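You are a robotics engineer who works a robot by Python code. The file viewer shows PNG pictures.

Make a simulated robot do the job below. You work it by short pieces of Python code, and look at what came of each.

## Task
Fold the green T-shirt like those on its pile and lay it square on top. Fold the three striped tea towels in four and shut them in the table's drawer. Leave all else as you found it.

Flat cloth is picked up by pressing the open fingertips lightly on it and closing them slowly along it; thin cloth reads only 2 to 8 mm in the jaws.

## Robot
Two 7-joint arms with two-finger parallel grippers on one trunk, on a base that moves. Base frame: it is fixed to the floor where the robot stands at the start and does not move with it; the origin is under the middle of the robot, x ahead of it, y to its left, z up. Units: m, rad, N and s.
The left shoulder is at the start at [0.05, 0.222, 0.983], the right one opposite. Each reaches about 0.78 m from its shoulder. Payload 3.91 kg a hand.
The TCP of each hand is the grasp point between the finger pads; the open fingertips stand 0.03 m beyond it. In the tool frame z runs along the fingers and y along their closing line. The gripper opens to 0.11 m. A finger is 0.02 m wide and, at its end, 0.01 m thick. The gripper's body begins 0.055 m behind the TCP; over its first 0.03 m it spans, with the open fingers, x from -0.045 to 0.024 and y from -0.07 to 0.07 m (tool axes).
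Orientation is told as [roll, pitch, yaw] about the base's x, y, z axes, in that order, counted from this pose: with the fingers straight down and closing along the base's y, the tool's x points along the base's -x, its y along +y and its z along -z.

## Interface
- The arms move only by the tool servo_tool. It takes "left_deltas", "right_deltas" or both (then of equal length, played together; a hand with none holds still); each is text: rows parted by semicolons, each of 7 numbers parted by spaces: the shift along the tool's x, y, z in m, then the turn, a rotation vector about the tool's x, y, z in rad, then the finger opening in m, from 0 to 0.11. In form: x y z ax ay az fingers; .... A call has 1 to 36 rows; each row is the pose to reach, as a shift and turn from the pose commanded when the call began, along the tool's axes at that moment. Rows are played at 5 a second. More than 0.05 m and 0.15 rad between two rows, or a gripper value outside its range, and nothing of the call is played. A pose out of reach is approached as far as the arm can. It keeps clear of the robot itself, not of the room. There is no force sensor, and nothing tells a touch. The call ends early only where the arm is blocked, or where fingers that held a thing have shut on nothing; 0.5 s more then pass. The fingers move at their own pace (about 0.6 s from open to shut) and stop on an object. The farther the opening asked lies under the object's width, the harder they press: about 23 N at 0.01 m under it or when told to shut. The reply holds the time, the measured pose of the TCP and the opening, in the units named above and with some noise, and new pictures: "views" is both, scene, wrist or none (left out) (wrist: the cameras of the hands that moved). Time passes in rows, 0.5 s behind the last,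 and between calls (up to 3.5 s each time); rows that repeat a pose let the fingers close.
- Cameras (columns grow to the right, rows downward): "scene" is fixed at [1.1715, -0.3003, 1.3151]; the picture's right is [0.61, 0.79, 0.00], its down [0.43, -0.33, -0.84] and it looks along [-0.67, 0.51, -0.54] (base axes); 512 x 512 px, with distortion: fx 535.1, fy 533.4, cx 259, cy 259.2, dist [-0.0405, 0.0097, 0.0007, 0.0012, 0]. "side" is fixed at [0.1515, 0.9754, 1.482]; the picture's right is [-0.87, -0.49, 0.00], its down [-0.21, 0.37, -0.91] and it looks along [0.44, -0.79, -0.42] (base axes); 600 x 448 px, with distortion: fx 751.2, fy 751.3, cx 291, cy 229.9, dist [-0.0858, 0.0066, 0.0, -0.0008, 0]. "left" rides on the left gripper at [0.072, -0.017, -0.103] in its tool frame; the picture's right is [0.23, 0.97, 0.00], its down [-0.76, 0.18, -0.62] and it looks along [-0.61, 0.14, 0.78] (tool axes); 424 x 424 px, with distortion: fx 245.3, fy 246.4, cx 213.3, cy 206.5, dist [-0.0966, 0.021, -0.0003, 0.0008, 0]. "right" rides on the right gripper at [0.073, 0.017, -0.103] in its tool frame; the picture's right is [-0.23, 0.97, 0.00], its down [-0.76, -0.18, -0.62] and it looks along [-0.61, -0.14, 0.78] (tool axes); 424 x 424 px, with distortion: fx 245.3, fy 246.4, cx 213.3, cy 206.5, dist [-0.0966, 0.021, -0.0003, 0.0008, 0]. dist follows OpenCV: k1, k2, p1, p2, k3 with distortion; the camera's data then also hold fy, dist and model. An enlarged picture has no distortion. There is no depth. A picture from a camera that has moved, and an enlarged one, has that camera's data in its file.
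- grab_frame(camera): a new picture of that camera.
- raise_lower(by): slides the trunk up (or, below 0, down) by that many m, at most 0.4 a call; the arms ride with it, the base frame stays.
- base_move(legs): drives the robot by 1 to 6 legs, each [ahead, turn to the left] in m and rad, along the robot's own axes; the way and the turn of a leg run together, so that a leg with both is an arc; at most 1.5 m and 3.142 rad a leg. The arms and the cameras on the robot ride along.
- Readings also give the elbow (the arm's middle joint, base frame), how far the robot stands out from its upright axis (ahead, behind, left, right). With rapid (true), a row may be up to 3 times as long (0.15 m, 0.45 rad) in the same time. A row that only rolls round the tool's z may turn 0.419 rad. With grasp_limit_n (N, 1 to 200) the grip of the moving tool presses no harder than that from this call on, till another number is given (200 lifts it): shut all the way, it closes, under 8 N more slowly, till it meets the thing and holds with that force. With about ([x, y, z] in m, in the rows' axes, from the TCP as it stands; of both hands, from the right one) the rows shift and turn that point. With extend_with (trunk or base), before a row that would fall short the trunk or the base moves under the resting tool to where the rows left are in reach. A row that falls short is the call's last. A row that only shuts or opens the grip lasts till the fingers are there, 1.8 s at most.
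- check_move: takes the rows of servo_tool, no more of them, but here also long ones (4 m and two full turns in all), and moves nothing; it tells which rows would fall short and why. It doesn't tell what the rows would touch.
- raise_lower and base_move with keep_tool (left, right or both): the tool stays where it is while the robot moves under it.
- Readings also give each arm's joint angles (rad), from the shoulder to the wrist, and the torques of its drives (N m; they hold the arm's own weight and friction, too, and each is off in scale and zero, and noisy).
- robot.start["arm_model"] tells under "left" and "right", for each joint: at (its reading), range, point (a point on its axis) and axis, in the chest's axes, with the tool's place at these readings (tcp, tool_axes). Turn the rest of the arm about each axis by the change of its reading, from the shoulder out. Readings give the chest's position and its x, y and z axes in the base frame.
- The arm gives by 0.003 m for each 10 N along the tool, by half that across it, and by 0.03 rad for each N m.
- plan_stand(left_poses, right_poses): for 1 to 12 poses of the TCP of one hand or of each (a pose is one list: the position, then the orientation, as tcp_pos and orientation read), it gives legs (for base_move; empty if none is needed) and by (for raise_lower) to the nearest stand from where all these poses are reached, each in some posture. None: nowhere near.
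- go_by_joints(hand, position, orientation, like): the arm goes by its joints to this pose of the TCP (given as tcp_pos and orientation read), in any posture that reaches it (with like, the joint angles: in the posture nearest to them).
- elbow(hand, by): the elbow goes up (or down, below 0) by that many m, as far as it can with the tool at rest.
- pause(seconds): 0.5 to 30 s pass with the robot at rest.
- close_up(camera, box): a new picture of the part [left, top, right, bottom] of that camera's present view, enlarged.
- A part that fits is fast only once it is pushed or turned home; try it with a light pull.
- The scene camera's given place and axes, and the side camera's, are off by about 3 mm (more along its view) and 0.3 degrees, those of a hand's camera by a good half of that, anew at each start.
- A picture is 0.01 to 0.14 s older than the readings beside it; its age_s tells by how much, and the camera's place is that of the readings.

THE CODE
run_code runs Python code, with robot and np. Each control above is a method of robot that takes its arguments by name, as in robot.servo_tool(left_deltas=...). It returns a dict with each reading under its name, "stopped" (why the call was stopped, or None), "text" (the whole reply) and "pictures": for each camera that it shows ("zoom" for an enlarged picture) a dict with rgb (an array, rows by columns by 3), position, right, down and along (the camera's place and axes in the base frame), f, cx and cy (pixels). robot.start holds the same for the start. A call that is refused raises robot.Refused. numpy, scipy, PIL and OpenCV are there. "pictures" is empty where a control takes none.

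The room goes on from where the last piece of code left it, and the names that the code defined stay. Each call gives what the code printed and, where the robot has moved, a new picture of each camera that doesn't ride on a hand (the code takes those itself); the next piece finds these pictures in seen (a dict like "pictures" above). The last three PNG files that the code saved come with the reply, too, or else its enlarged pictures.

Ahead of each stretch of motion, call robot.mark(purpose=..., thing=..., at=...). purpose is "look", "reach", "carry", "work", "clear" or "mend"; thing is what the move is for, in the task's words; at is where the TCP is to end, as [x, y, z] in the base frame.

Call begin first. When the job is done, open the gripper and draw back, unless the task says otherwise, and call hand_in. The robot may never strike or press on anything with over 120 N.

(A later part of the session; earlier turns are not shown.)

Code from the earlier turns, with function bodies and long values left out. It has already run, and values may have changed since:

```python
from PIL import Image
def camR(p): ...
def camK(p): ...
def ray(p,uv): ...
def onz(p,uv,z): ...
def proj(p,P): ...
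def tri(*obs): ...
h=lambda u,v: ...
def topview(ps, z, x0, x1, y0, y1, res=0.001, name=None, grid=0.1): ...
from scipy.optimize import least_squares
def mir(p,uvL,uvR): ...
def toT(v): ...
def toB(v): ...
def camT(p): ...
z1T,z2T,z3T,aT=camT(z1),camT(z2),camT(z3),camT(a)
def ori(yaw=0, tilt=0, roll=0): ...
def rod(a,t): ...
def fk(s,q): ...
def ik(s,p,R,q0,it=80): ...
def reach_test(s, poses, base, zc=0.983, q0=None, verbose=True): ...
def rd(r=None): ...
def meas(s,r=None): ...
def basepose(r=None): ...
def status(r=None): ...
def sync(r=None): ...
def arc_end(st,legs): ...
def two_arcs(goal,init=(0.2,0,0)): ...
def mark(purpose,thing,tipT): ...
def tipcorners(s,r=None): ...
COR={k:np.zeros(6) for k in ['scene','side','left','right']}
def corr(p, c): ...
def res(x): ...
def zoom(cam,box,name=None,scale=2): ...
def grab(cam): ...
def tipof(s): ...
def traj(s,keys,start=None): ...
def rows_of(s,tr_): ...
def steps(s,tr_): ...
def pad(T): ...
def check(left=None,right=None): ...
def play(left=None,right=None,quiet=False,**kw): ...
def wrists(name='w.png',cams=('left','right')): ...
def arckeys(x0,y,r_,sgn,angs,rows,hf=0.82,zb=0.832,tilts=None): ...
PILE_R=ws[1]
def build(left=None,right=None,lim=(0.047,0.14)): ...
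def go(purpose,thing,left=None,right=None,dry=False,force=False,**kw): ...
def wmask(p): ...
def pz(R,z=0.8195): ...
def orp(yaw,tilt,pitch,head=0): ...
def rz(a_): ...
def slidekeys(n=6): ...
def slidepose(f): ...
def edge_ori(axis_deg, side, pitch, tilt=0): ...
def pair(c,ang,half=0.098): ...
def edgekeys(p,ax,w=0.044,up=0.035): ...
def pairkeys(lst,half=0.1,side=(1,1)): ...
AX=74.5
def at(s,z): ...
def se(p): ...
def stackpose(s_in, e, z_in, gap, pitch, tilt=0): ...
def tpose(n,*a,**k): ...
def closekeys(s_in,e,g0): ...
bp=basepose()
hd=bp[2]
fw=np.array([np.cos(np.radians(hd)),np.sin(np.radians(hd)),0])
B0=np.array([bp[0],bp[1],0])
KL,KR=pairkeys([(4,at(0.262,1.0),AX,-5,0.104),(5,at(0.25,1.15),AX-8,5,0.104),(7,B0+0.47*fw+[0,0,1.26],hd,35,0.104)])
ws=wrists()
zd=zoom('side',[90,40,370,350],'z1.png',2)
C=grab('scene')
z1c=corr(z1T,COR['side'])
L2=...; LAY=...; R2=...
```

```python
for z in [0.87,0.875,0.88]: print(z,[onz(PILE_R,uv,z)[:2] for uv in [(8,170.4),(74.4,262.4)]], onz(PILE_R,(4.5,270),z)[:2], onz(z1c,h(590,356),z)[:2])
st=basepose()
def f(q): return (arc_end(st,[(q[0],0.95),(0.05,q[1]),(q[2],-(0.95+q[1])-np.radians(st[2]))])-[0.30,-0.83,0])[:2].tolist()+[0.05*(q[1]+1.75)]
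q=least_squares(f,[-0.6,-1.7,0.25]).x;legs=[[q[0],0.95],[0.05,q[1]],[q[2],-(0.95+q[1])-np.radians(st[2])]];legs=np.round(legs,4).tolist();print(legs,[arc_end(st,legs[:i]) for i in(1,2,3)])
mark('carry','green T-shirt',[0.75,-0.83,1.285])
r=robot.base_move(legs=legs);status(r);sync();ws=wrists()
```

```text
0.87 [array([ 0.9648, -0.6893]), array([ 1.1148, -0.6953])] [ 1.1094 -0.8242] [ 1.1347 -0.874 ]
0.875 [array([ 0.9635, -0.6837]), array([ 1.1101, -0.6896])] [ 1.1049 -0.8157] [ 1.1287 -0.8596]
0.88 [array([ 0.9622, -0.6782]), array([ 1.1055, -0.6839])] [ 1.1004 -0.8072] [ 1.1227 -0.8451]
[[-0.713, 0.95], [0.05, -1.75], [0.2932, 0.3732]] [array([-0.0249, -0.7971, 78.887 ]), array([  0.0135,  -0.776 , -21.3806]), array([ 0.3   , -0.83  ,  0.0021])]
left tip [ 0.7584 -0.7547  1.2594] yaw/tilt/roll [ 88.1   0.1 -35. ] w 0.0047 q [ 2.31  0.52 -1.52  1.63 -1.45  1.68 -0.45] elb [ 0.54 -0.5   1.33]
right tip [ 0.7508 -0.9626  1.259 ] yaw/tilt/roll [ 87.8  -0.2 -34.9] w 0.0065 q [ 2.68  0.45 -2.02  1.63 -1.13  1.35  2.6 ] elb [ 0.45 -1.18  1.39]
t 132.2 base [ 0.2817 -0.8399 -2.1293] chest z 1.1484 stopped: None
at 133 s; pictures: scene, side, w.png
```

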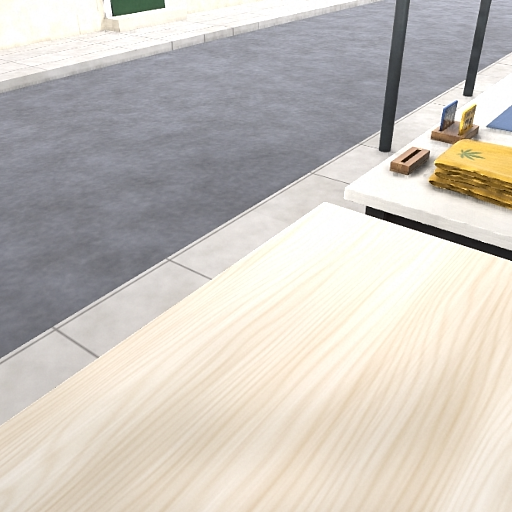

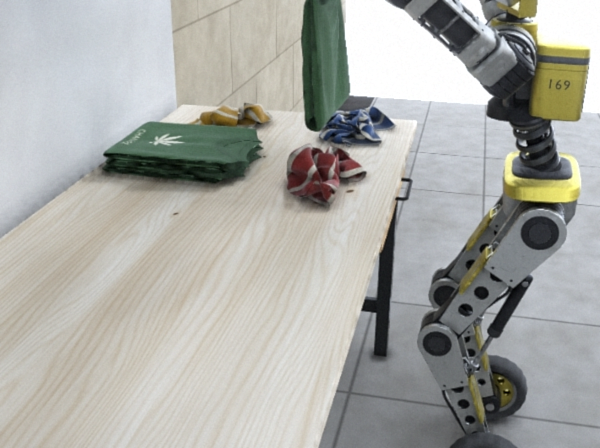

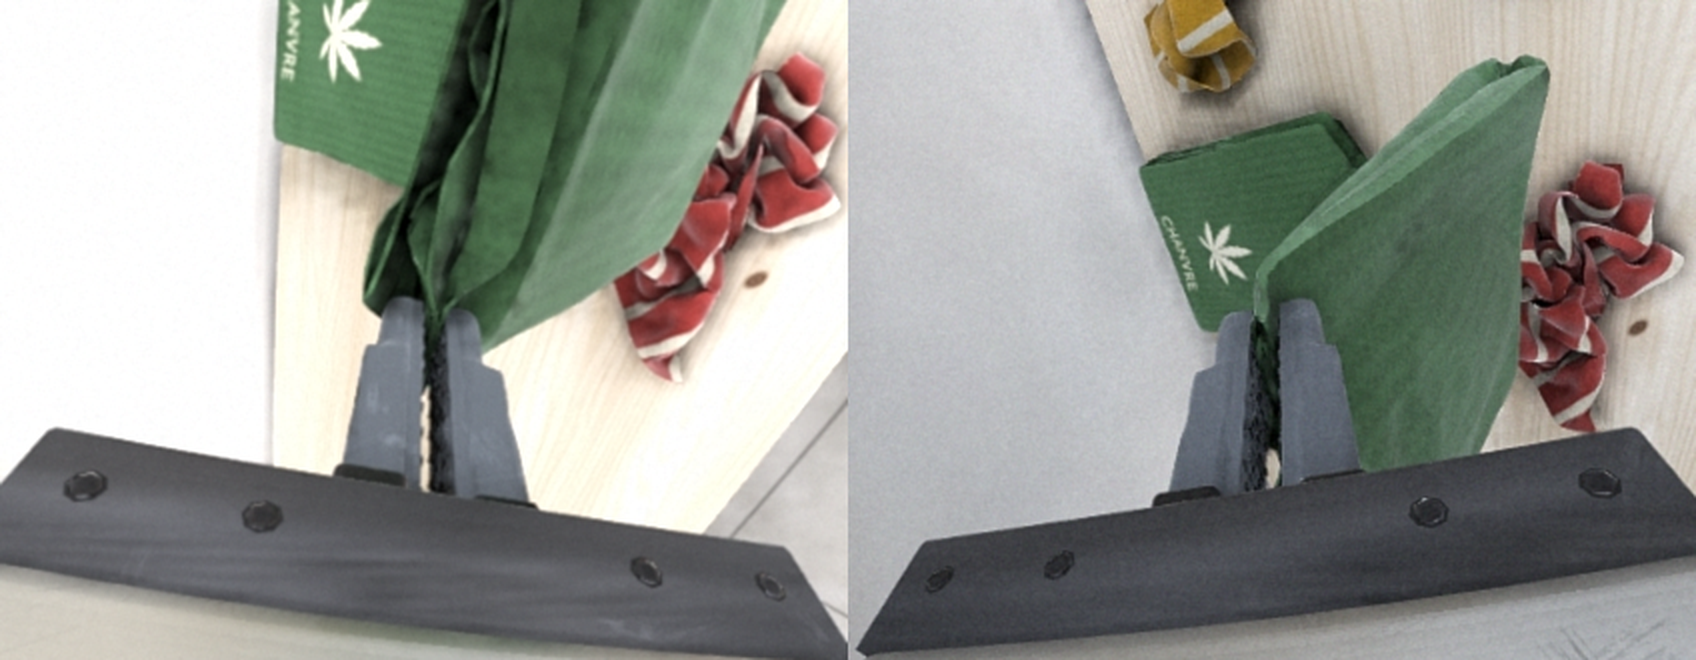

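```python
print(tri((ws[0],h(275,140)),(z1c,h(53,473))),tri((ws[1],h(1141-848,167)),(z1c,h(362,259))),tri((ws[1],h(1318-848,121)),(z1c,h(1070,310))))
RED_R=ws[1];RED_L=ws[0]
topview([wmask(ws[1])],0.872,0.85,1.35,-1.1,-0.6,res=0.0006,name='t1.png',grid=0.05);
mark('carry','green T-shirt',[0.9,-0.84,1.285])
r=robot.base_move(legs=[[0.15,0.045]]);status(r);sync()
```

```text
(array([ 1.2732, -0.6876,  0.872 ]), [0.0012, 0.0012]) (array([ 1.2669, -0.9551,  0.8764]), [0.0006, 0.0006]) (array([ 0.9643, -0.9658,  0.8747]), [0.0021, 0.0021])
left tip [ 0.8796 -0.7403  1.2593] yaw/tilt/roll [ 90.1   0.1 -35. ] w 0.0047 q [ 2.31  0.52 -1.52  1.63 -1.45  1.68 -0.45] elb [ 0.66 -0.49  1.33]
right tip [ 0.8796 -0.9486  1.2588] yaw/tilt/roll [ 89.8  -0.1 -34.9] w 0.0065 q [ 2.68  0.45 -2.02  1.63 -1.13  1.35  2.6 ] elb [ 0.59 -1.18  1.39]
t 140.5 base [ 0.4108 -0.8444 -0.0666] chest z 1.1484 stopped: stopped in leg 1: the robot was blocked; the commanded pose is now the measured one
at 141 s; pictures: scene, side, t1.png
```

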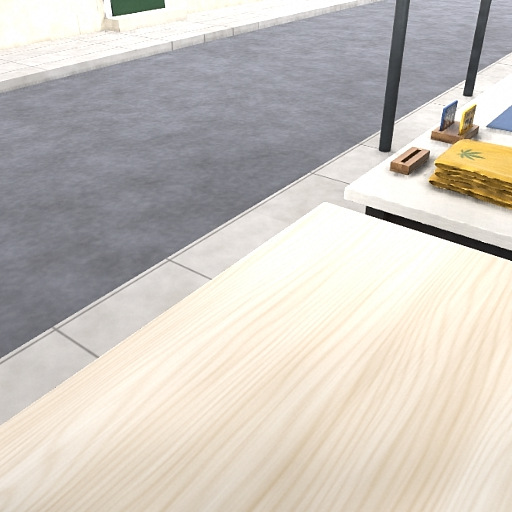

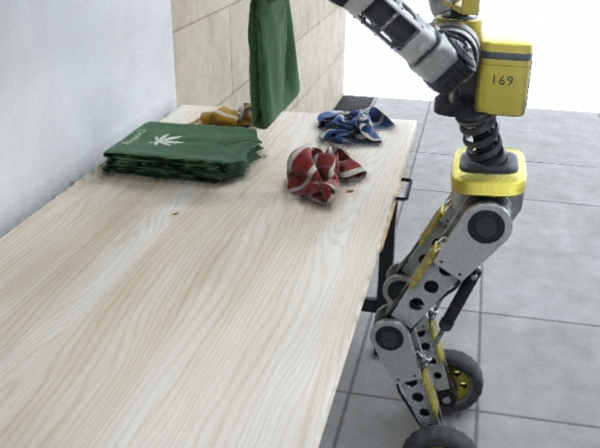

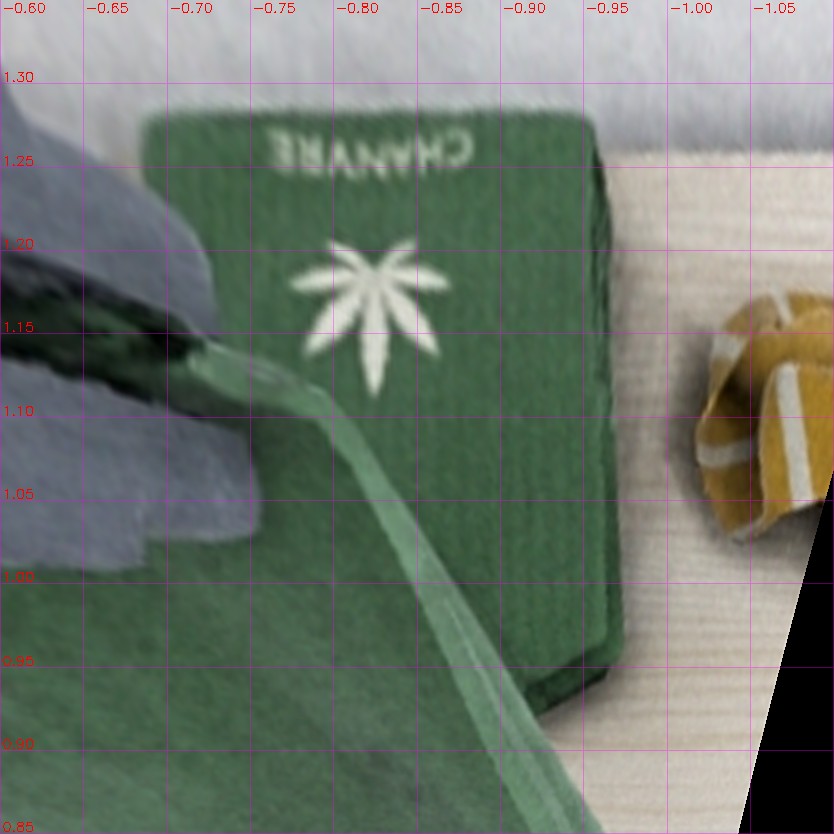

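```python
YP=-0.823
for xm,pt in [(1.25,88),(1.245,86),(1.24,84),(1.23,82)]:
    KL,KR=pairkeys([(8,(1.1,YP-0.005,1.24),0,62),(7,(xm,YP,1.2),0,pt)],0.104)
    T=build(KL,KR);c_=check(**T)
    if 'every row' in c_['text']:break
print(xm,pt)
if 'every row' in c_['text']:
    r=go('carry','green T-shirt',KL,KR)
    ws=wrists();zd=zoom('side',[70,0,300,190],'z1.png',2)
```

```text
rows 15 {'left': array([0.036, 0.075]), 'right': array([0.036, 0.075])}
right hand would fall short: row 15 (row 15: the arm is stretched; short by 0.006 m and 0.035 rad; the last pose is in reach with the trunk moved by 0.05 m; with extend_with the robot looks for a place from which the rows are in reach)
rows 15 {'left': array([0.036, 0.07 ]), 'right': array([0.036, 0.07 ])}
every row is in reach
1.245 86
rows 15 {'left': array([0.036, 0.07 ]), 'right': array([0.036, 0.07 ])}
every row is in reach
left tip [ 1.245  -0.7194  1.2   ] yaw/tilt/roll [ 89.8  -0.1 -86. ] w 0.0047 q [ 1.74  0.06 -1.77  0.48 -2.59  0.42 -0.3 ] elb [ 0.75 -0.62  1.19]
right tip [ 1.2445 -0.9274  1.199 ] yaw/tilt/roll [ 90.2   0.1 -85.8] w 0.0065 q [ 1.72 -0.18 -2.02  0.14 -2.18  0.34  2.68] elb [ 0.75 -1.    1.18]
t 146.0 base [ 0.4108 -0.8444 -0.0666] chest z 1.1489 stopped: None
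lag {'left': array([ 0.    , -0.0003,  0.    ]), 'right': array([-0.0005, -0.0005, -0.0009])}
at 147 s; pictures: scene, side, w.png, z1.png
```

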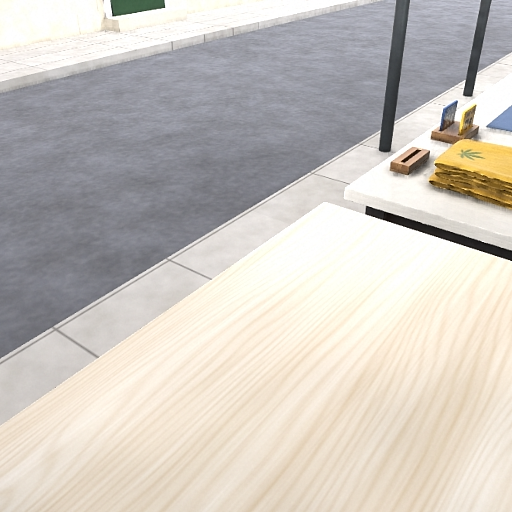

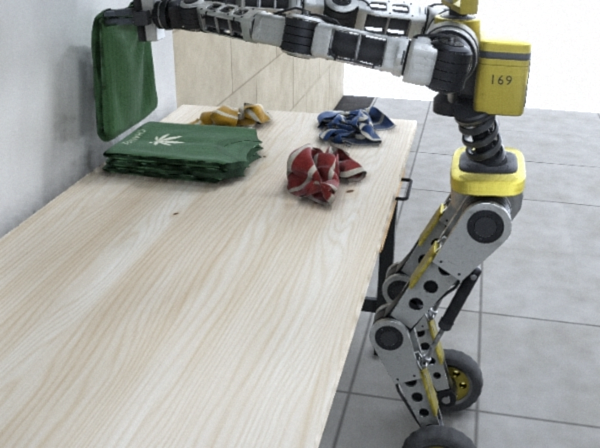

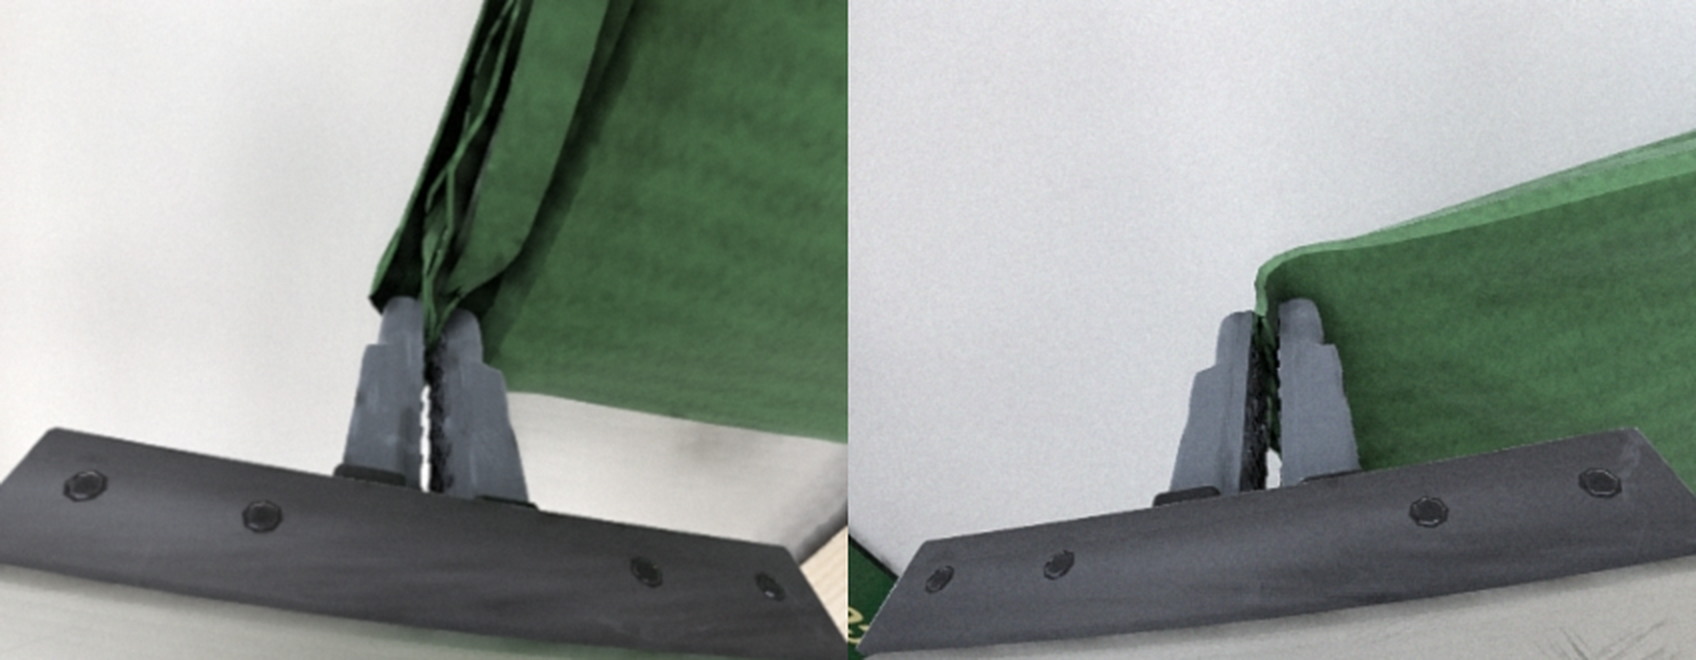

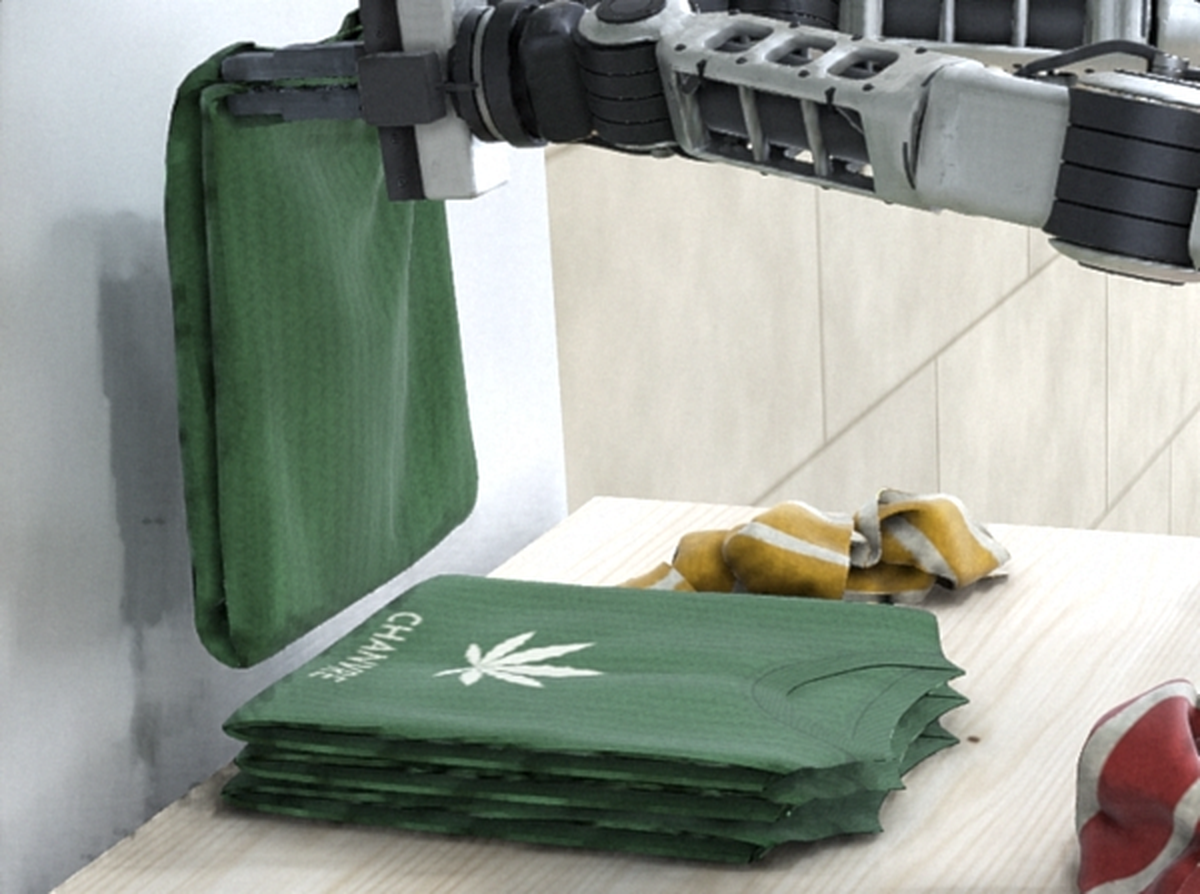

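```python
def onY(p,uv,y): o,v=ray(p,uv);return o+v*(y-o[1])/v[1]
print(onY(zd,h(240,668),-0.70),onY(zd,h(465,520),-0.945))
KL,KR=pairkeys([(3,(1.243,YP,1.172),0,86),(3,(1.222,YP,1.148),0,80),(4,(1.15,YP,1.085),0,64),(4,(1.075,YP,1.018),0,52)],0.104)
r=go('carry','green T-shirt',KL,KR)
ws=wrists();zd=zoom('side',[80,40,300,200],'z1.png',2)
```

```text
[ 1.2664 -0.7     0.901 ] [ 1.242  -0.945   0.9153]
rows 14 {'left': array([0.031, 0.074]), 'right': array([0.031, 0.074])}
every row is in reach
left tip [ 1.075  -0.7183  1.0181] yaw/tilt/roll [ 89.8  -0.  -52. ] w 0.0047 q [ 1.77  0.51 -1.84  1.52 -2.26  1.   -0.26] elb [ 0.72 -0.49  1.2 ]
right tip [ 1.0746 -0.9271  1.0176] yaw/tilt/roll [ 90.1  -0.1 -51.9] w 0.0065 q [ 1.71  0.4  -1.76  1.45 -2.3   1.08  2.88] elb [ 0.74 -1.16  1.18]
t 149.9 base [ 0.4108 -0.8443 -0.0666] chest z 1.1476 stopped: None
lag {'left': array([-0.0001,  0.0008,  0.0001]), 'right': array([-0.0004, -0.0001, -0.0004])}
at 150 s; pictures: scene, side, w.png, z1.png
```

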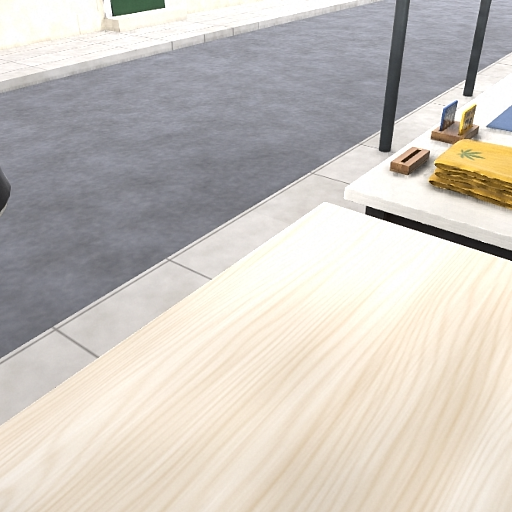

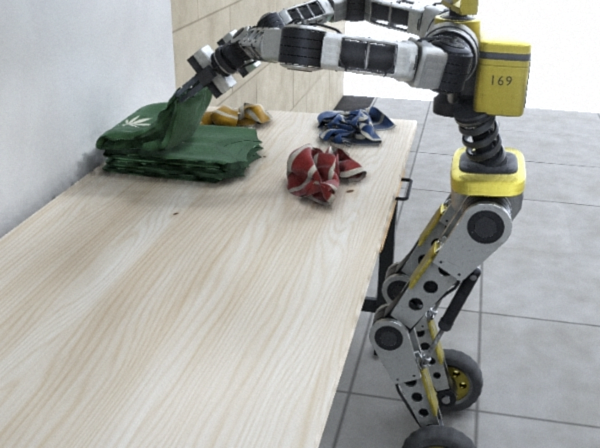

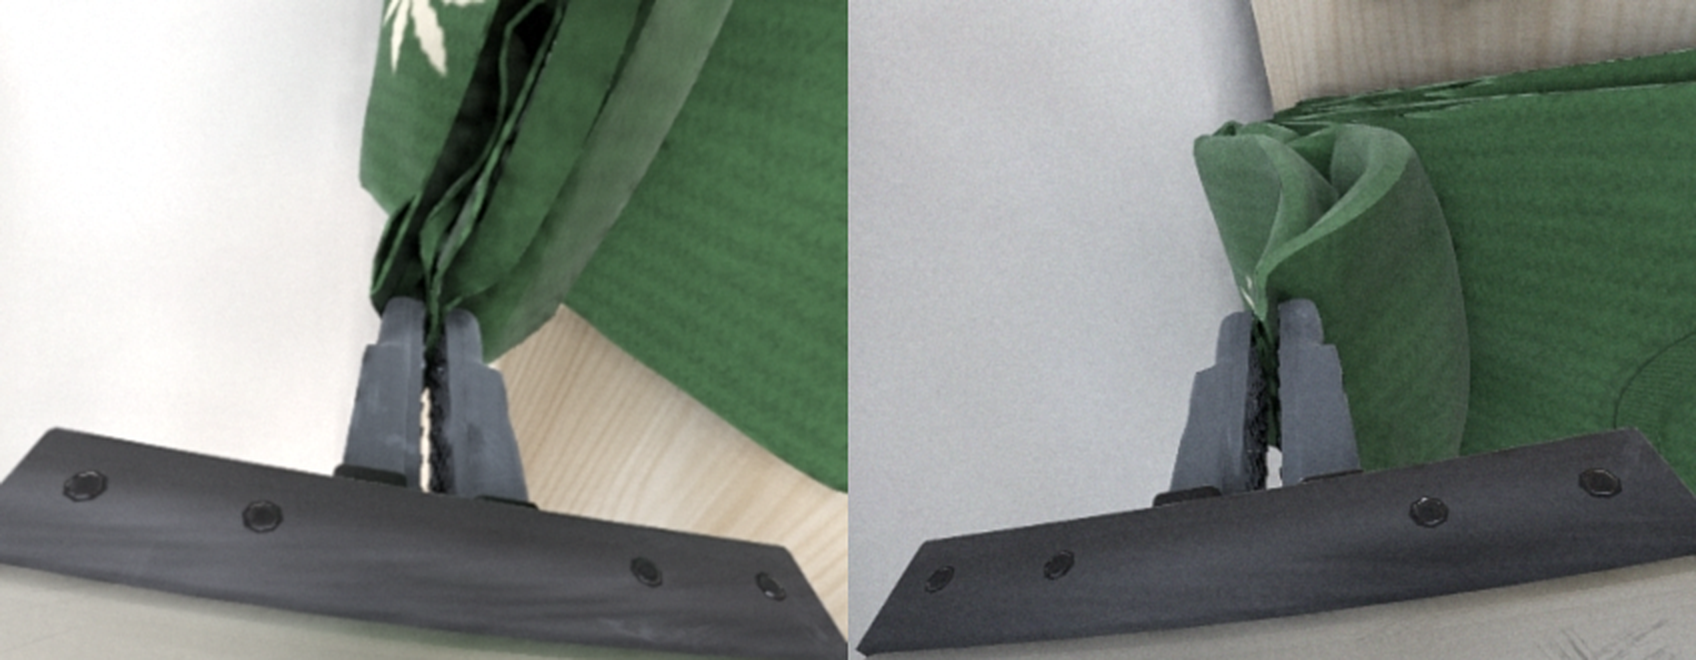

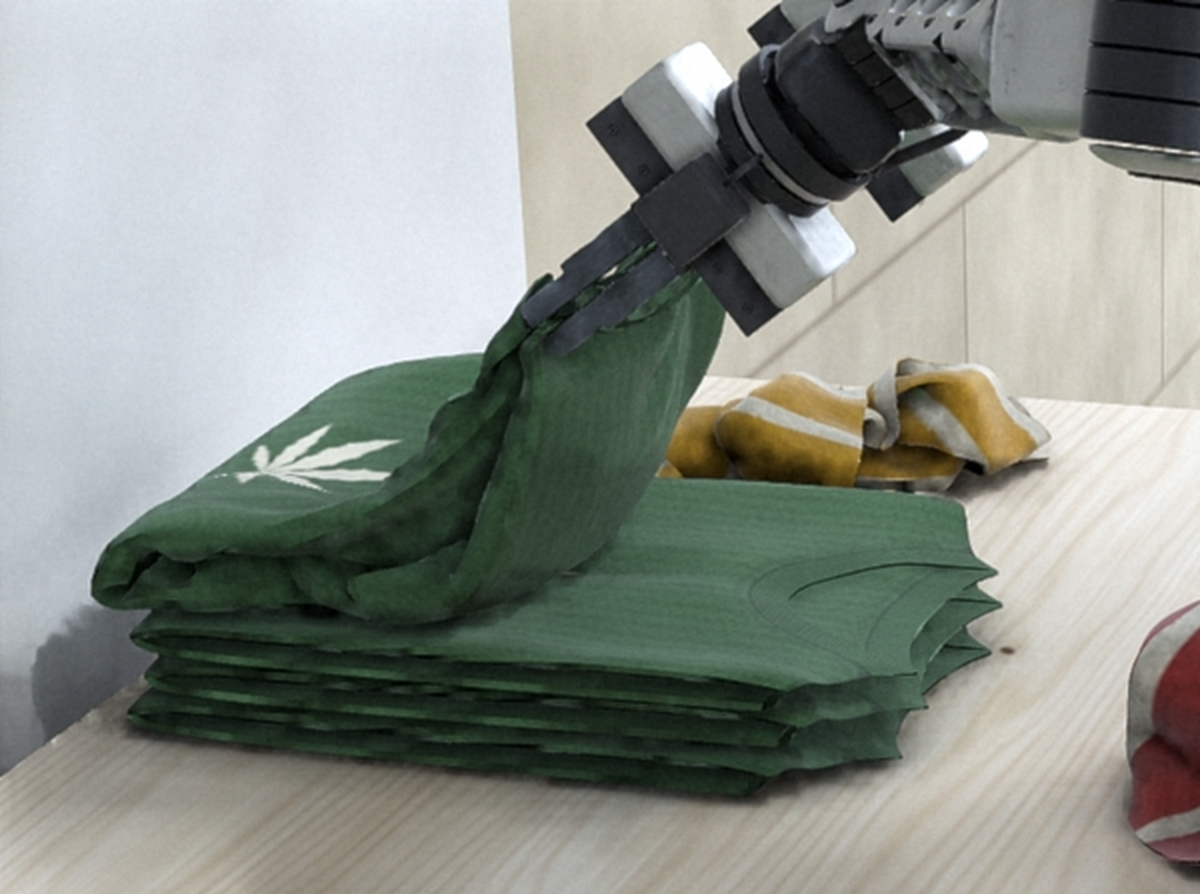

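```python
KL,KR=pairkeys([(4,(1.005,YP,0.965),0,44),(5,(0.965,YP,0.903),0,40)],0.105)
r=go('carry','green T-shirt',KL,KR)
ws=wrists();zd=zoom('side',[85,70,305,200],'z1.png',2)
```

```text
rows 9 {'left': array([0.028, 0.041]), 'right': array([0.028, 0.041])}
every row is in reach
left tip [ 0.9646 -0.7184  0.9034] yaw/tilt/roll [ 90.1  -0.1 -40. ] w 0.0047 q [ 1.64  0.61 -1.92  1.85 -2.34  1.12 -0.05] elb [ 0.71 -0.47  1.16]
right tip [ 0.9647 -0.9281  0.9031] yaw/tilt/roll [ 90.1   0.1 -39.9] w 0.0065 q [ 1.38  0.52 -1.59  1.79 -2.44  1.32  2.96] elb [ 0.72 -1.2   1.1 ]
t 152.6 base [ 0.4108 -0.8443 -0.0666] chest z 1.1485 stopped: None
lag {'left': array([-0.0004, -0.0003,  0.0004]), 'right': array([-0.0003, -0.0002,  0.0001])}
at 153 s; pictures: scene, side, w.png, z1.png
```

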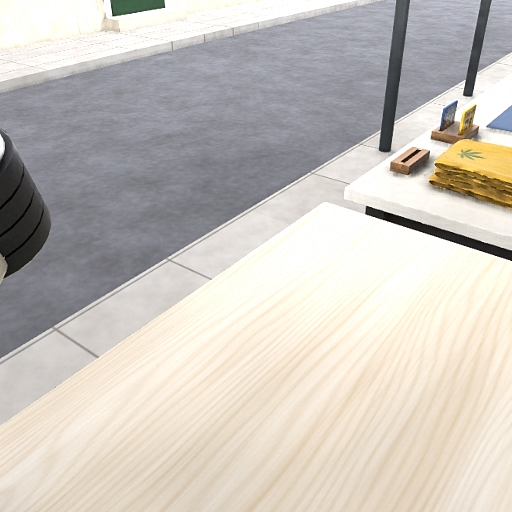

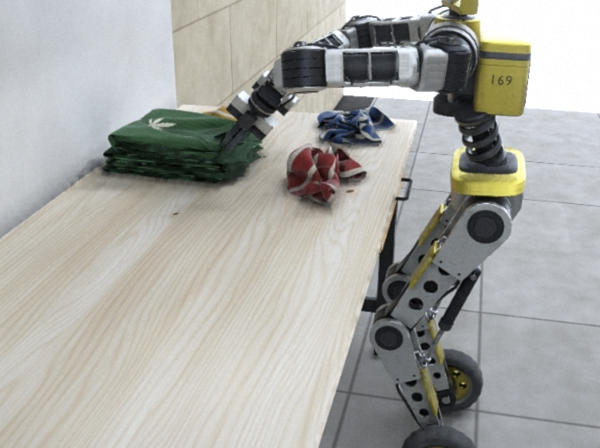

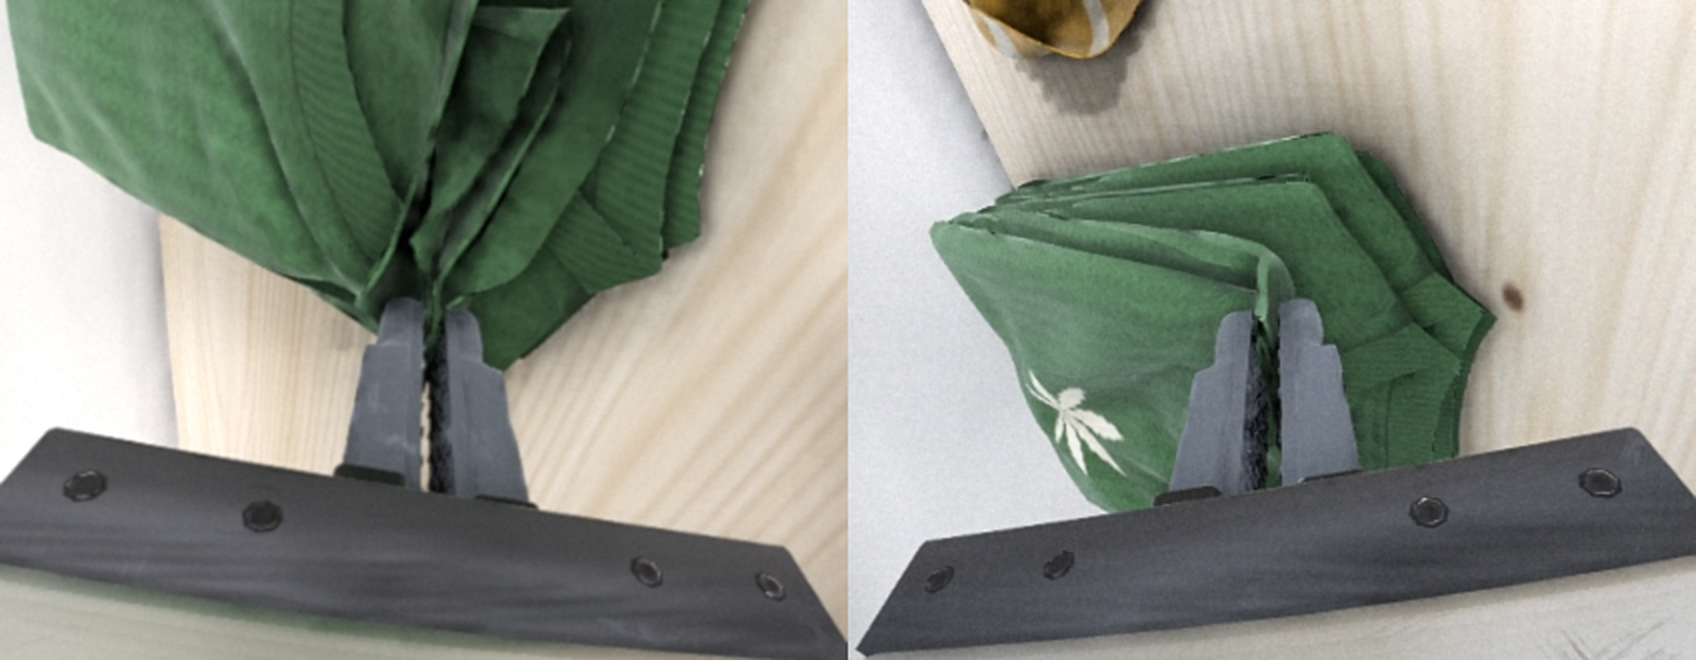

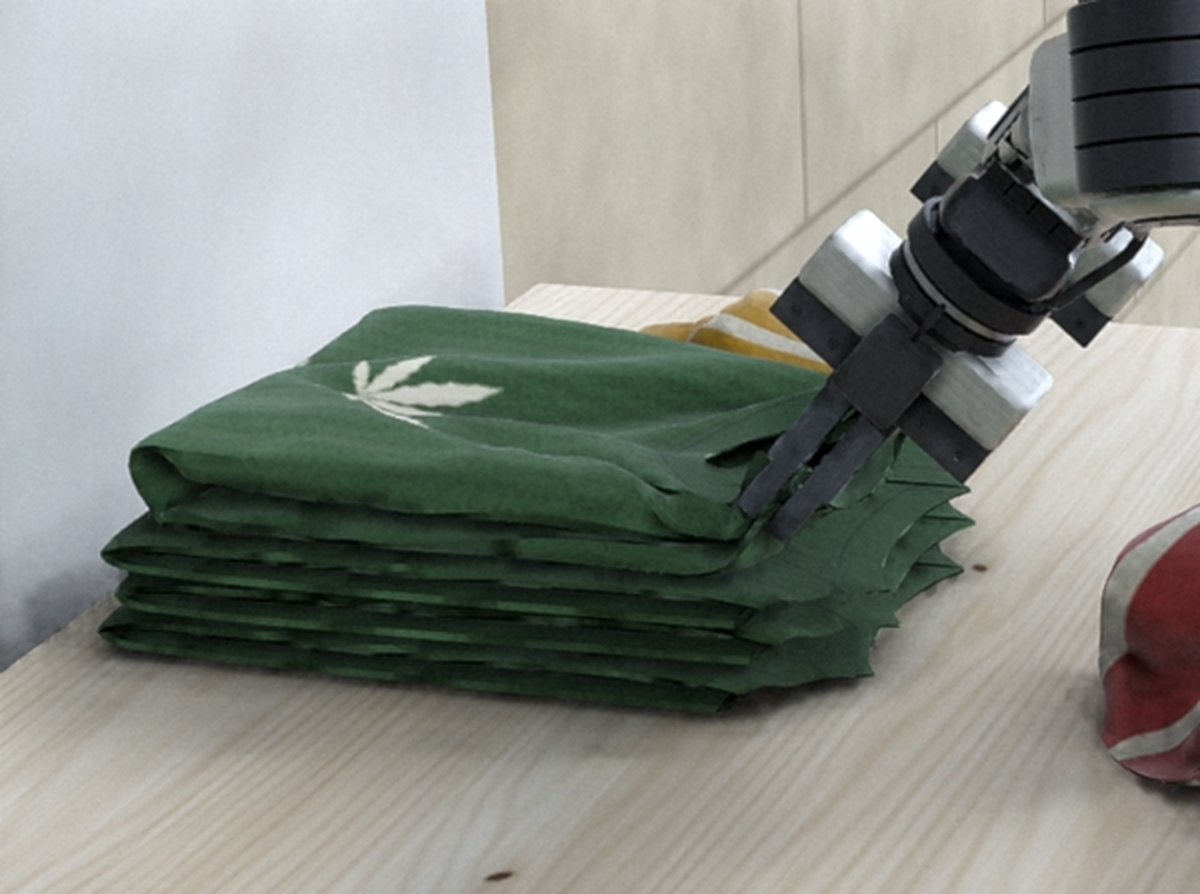

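```python
KL,KR=pairkeys([(2,(0.962,YP,0.903),0,40),(4,(0.895,YP,0.905),0,36),(8,(0.93,YP,1.08),0,20)],0.105)
KL=[(n,p,R,0.028) for n,p,R,w in KL];KR=[(n,p,R,0.028) for n,p,R,w in KR]
KL[2]=(10,(0.92,-0.78,1.1),ori(20,10),0.04);KR[2]=(10,(0.93,-1.0,1.1),ori(170,-10),0.04)
r=go('clear','green T-shirt',KL,KR)
ws=wrists();zd=zoom('side',[85,70,305,200],'z1.png',2)
topview([wmask(ws[0])],0.9,0.85,1.35,-1.1,-0.6,res=0.0006,name='t1.png',grid=0.05);
```

```text
rows 19 {'left': array([0.024, 0.123]), 'right': array([0.025, 0.137])}
every row is in reach
left tip [ 0.9192 -0.7803  1.1003] yaw/tilt/roll [19.9 10.  -0.3] w 0.0398 q [ 2.02  0.29 -1.68  1.32 -1.33  1.66 -1.78] elb [ 0.72 -0.56  1.27]
right tip [ 0.9295 -0.9999  1.1006] yaw/tilt/roll [170.2 -10.    0. ] w 0.0395 q [ 1.84  0.53 -1.42  1.42 -1.53  1.81  1.06] elb [ 0.71 -1.2   1.22]
t 157.3 base [ 0.4108 -0.8444 -0.0666] chest z 1.1487 stopped: None
lag {'left': array([-0.0009, -0.0001,  0.0003]), 'right': array([-0.0005,  0.0001,  0.0006])}
at 157 s; pictures: scene, side, w.png, z1.png, t1.png
```

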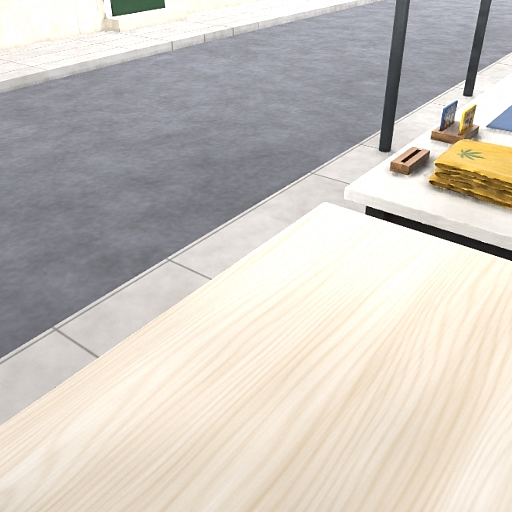

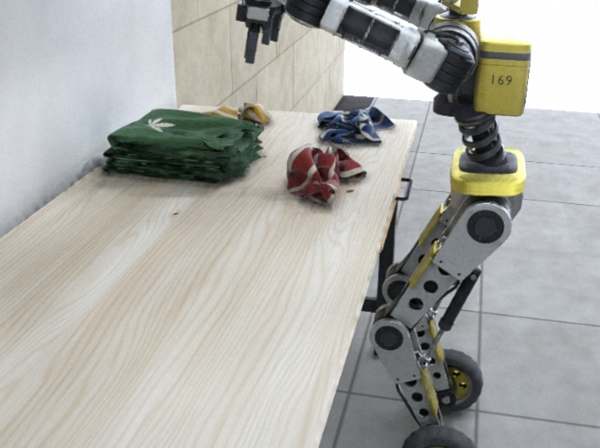

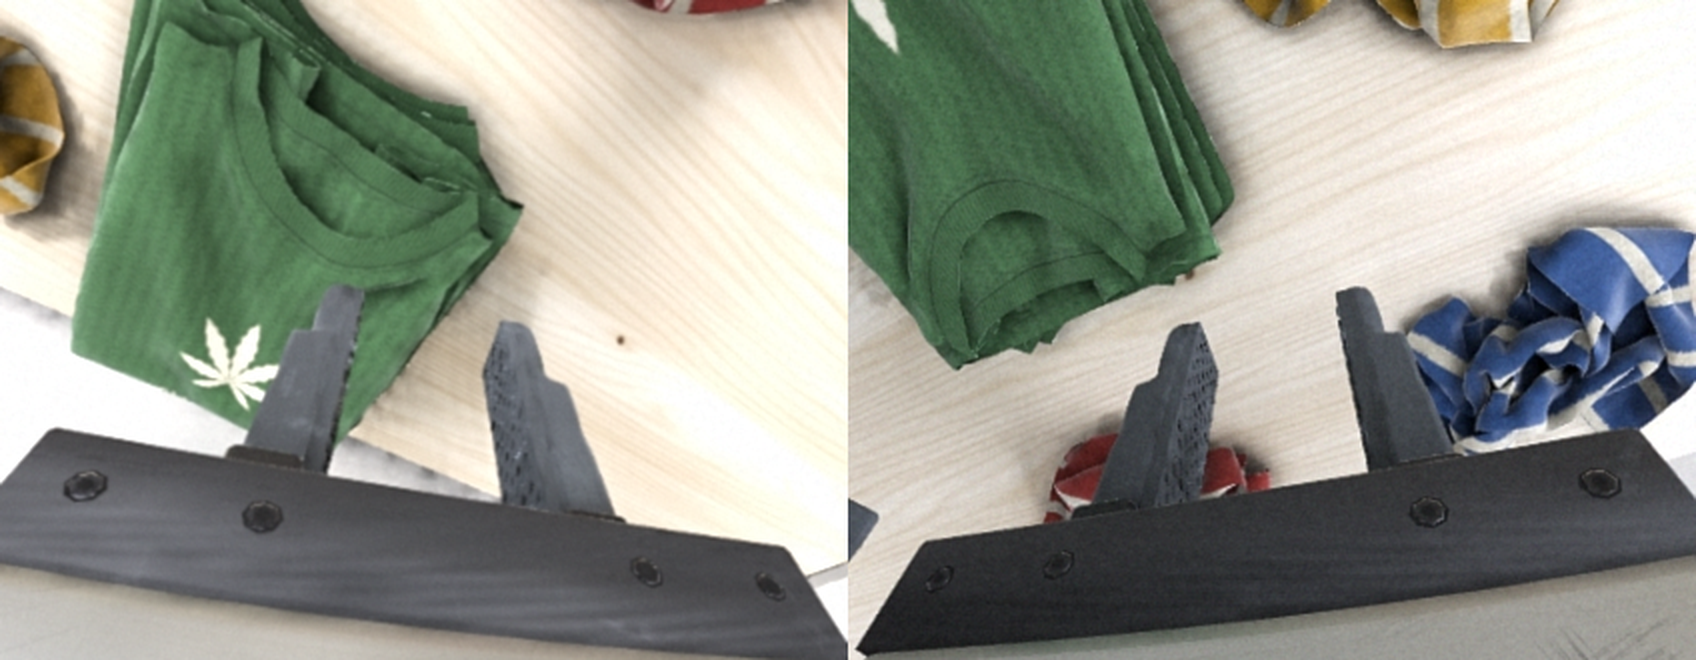

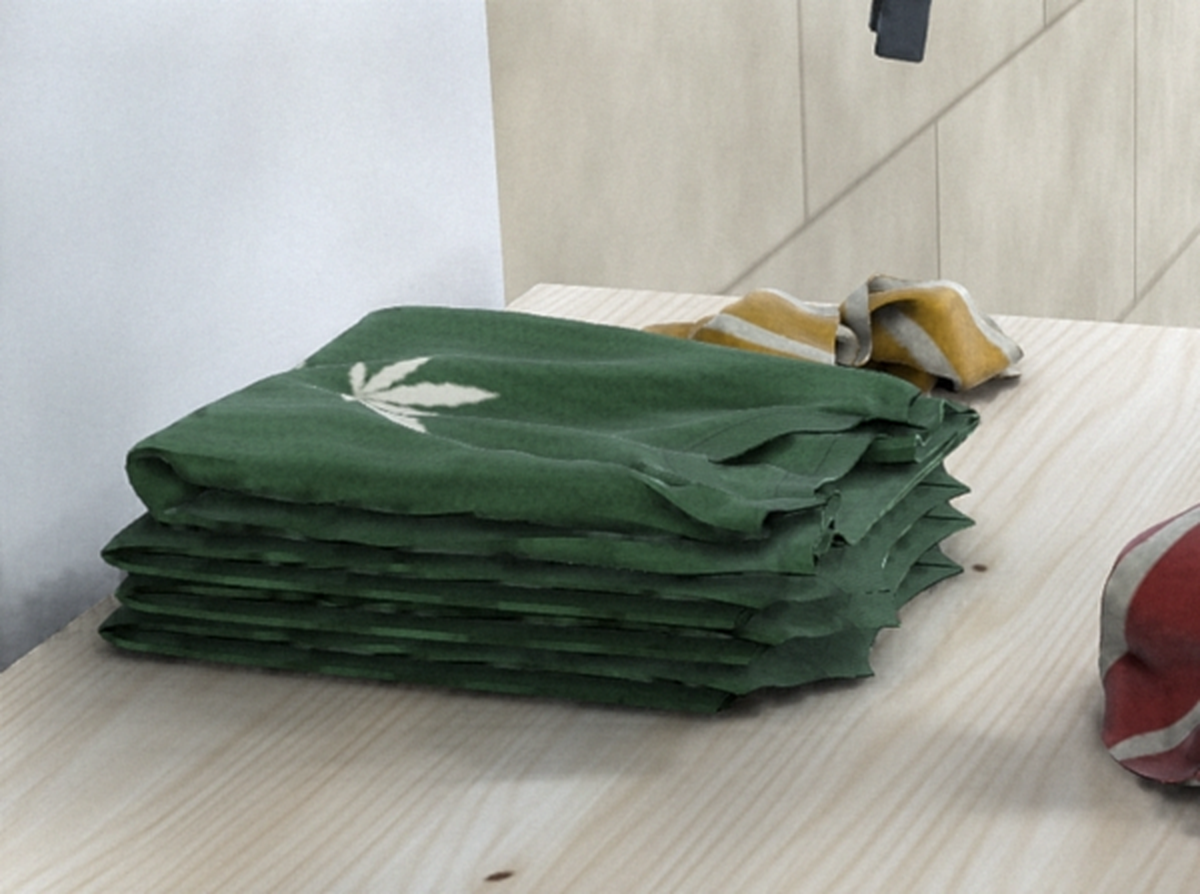

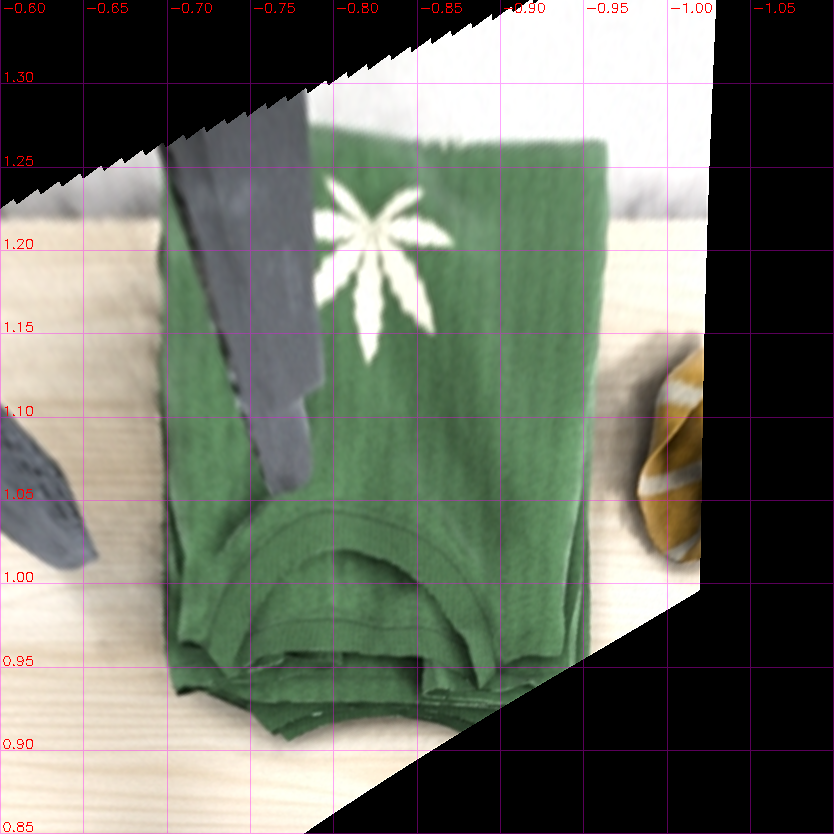

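```python
zb=zoom('right',[270,95,424,249],'z1.png',2)
zr=zoom('side',[275,130,380,209],'z2.png',2)
zb2=zoom('side',[305,90,405,160],'z3.png',2)
```

```text
at 157 s; pictures: z1.png, z2.png, z3.png
```

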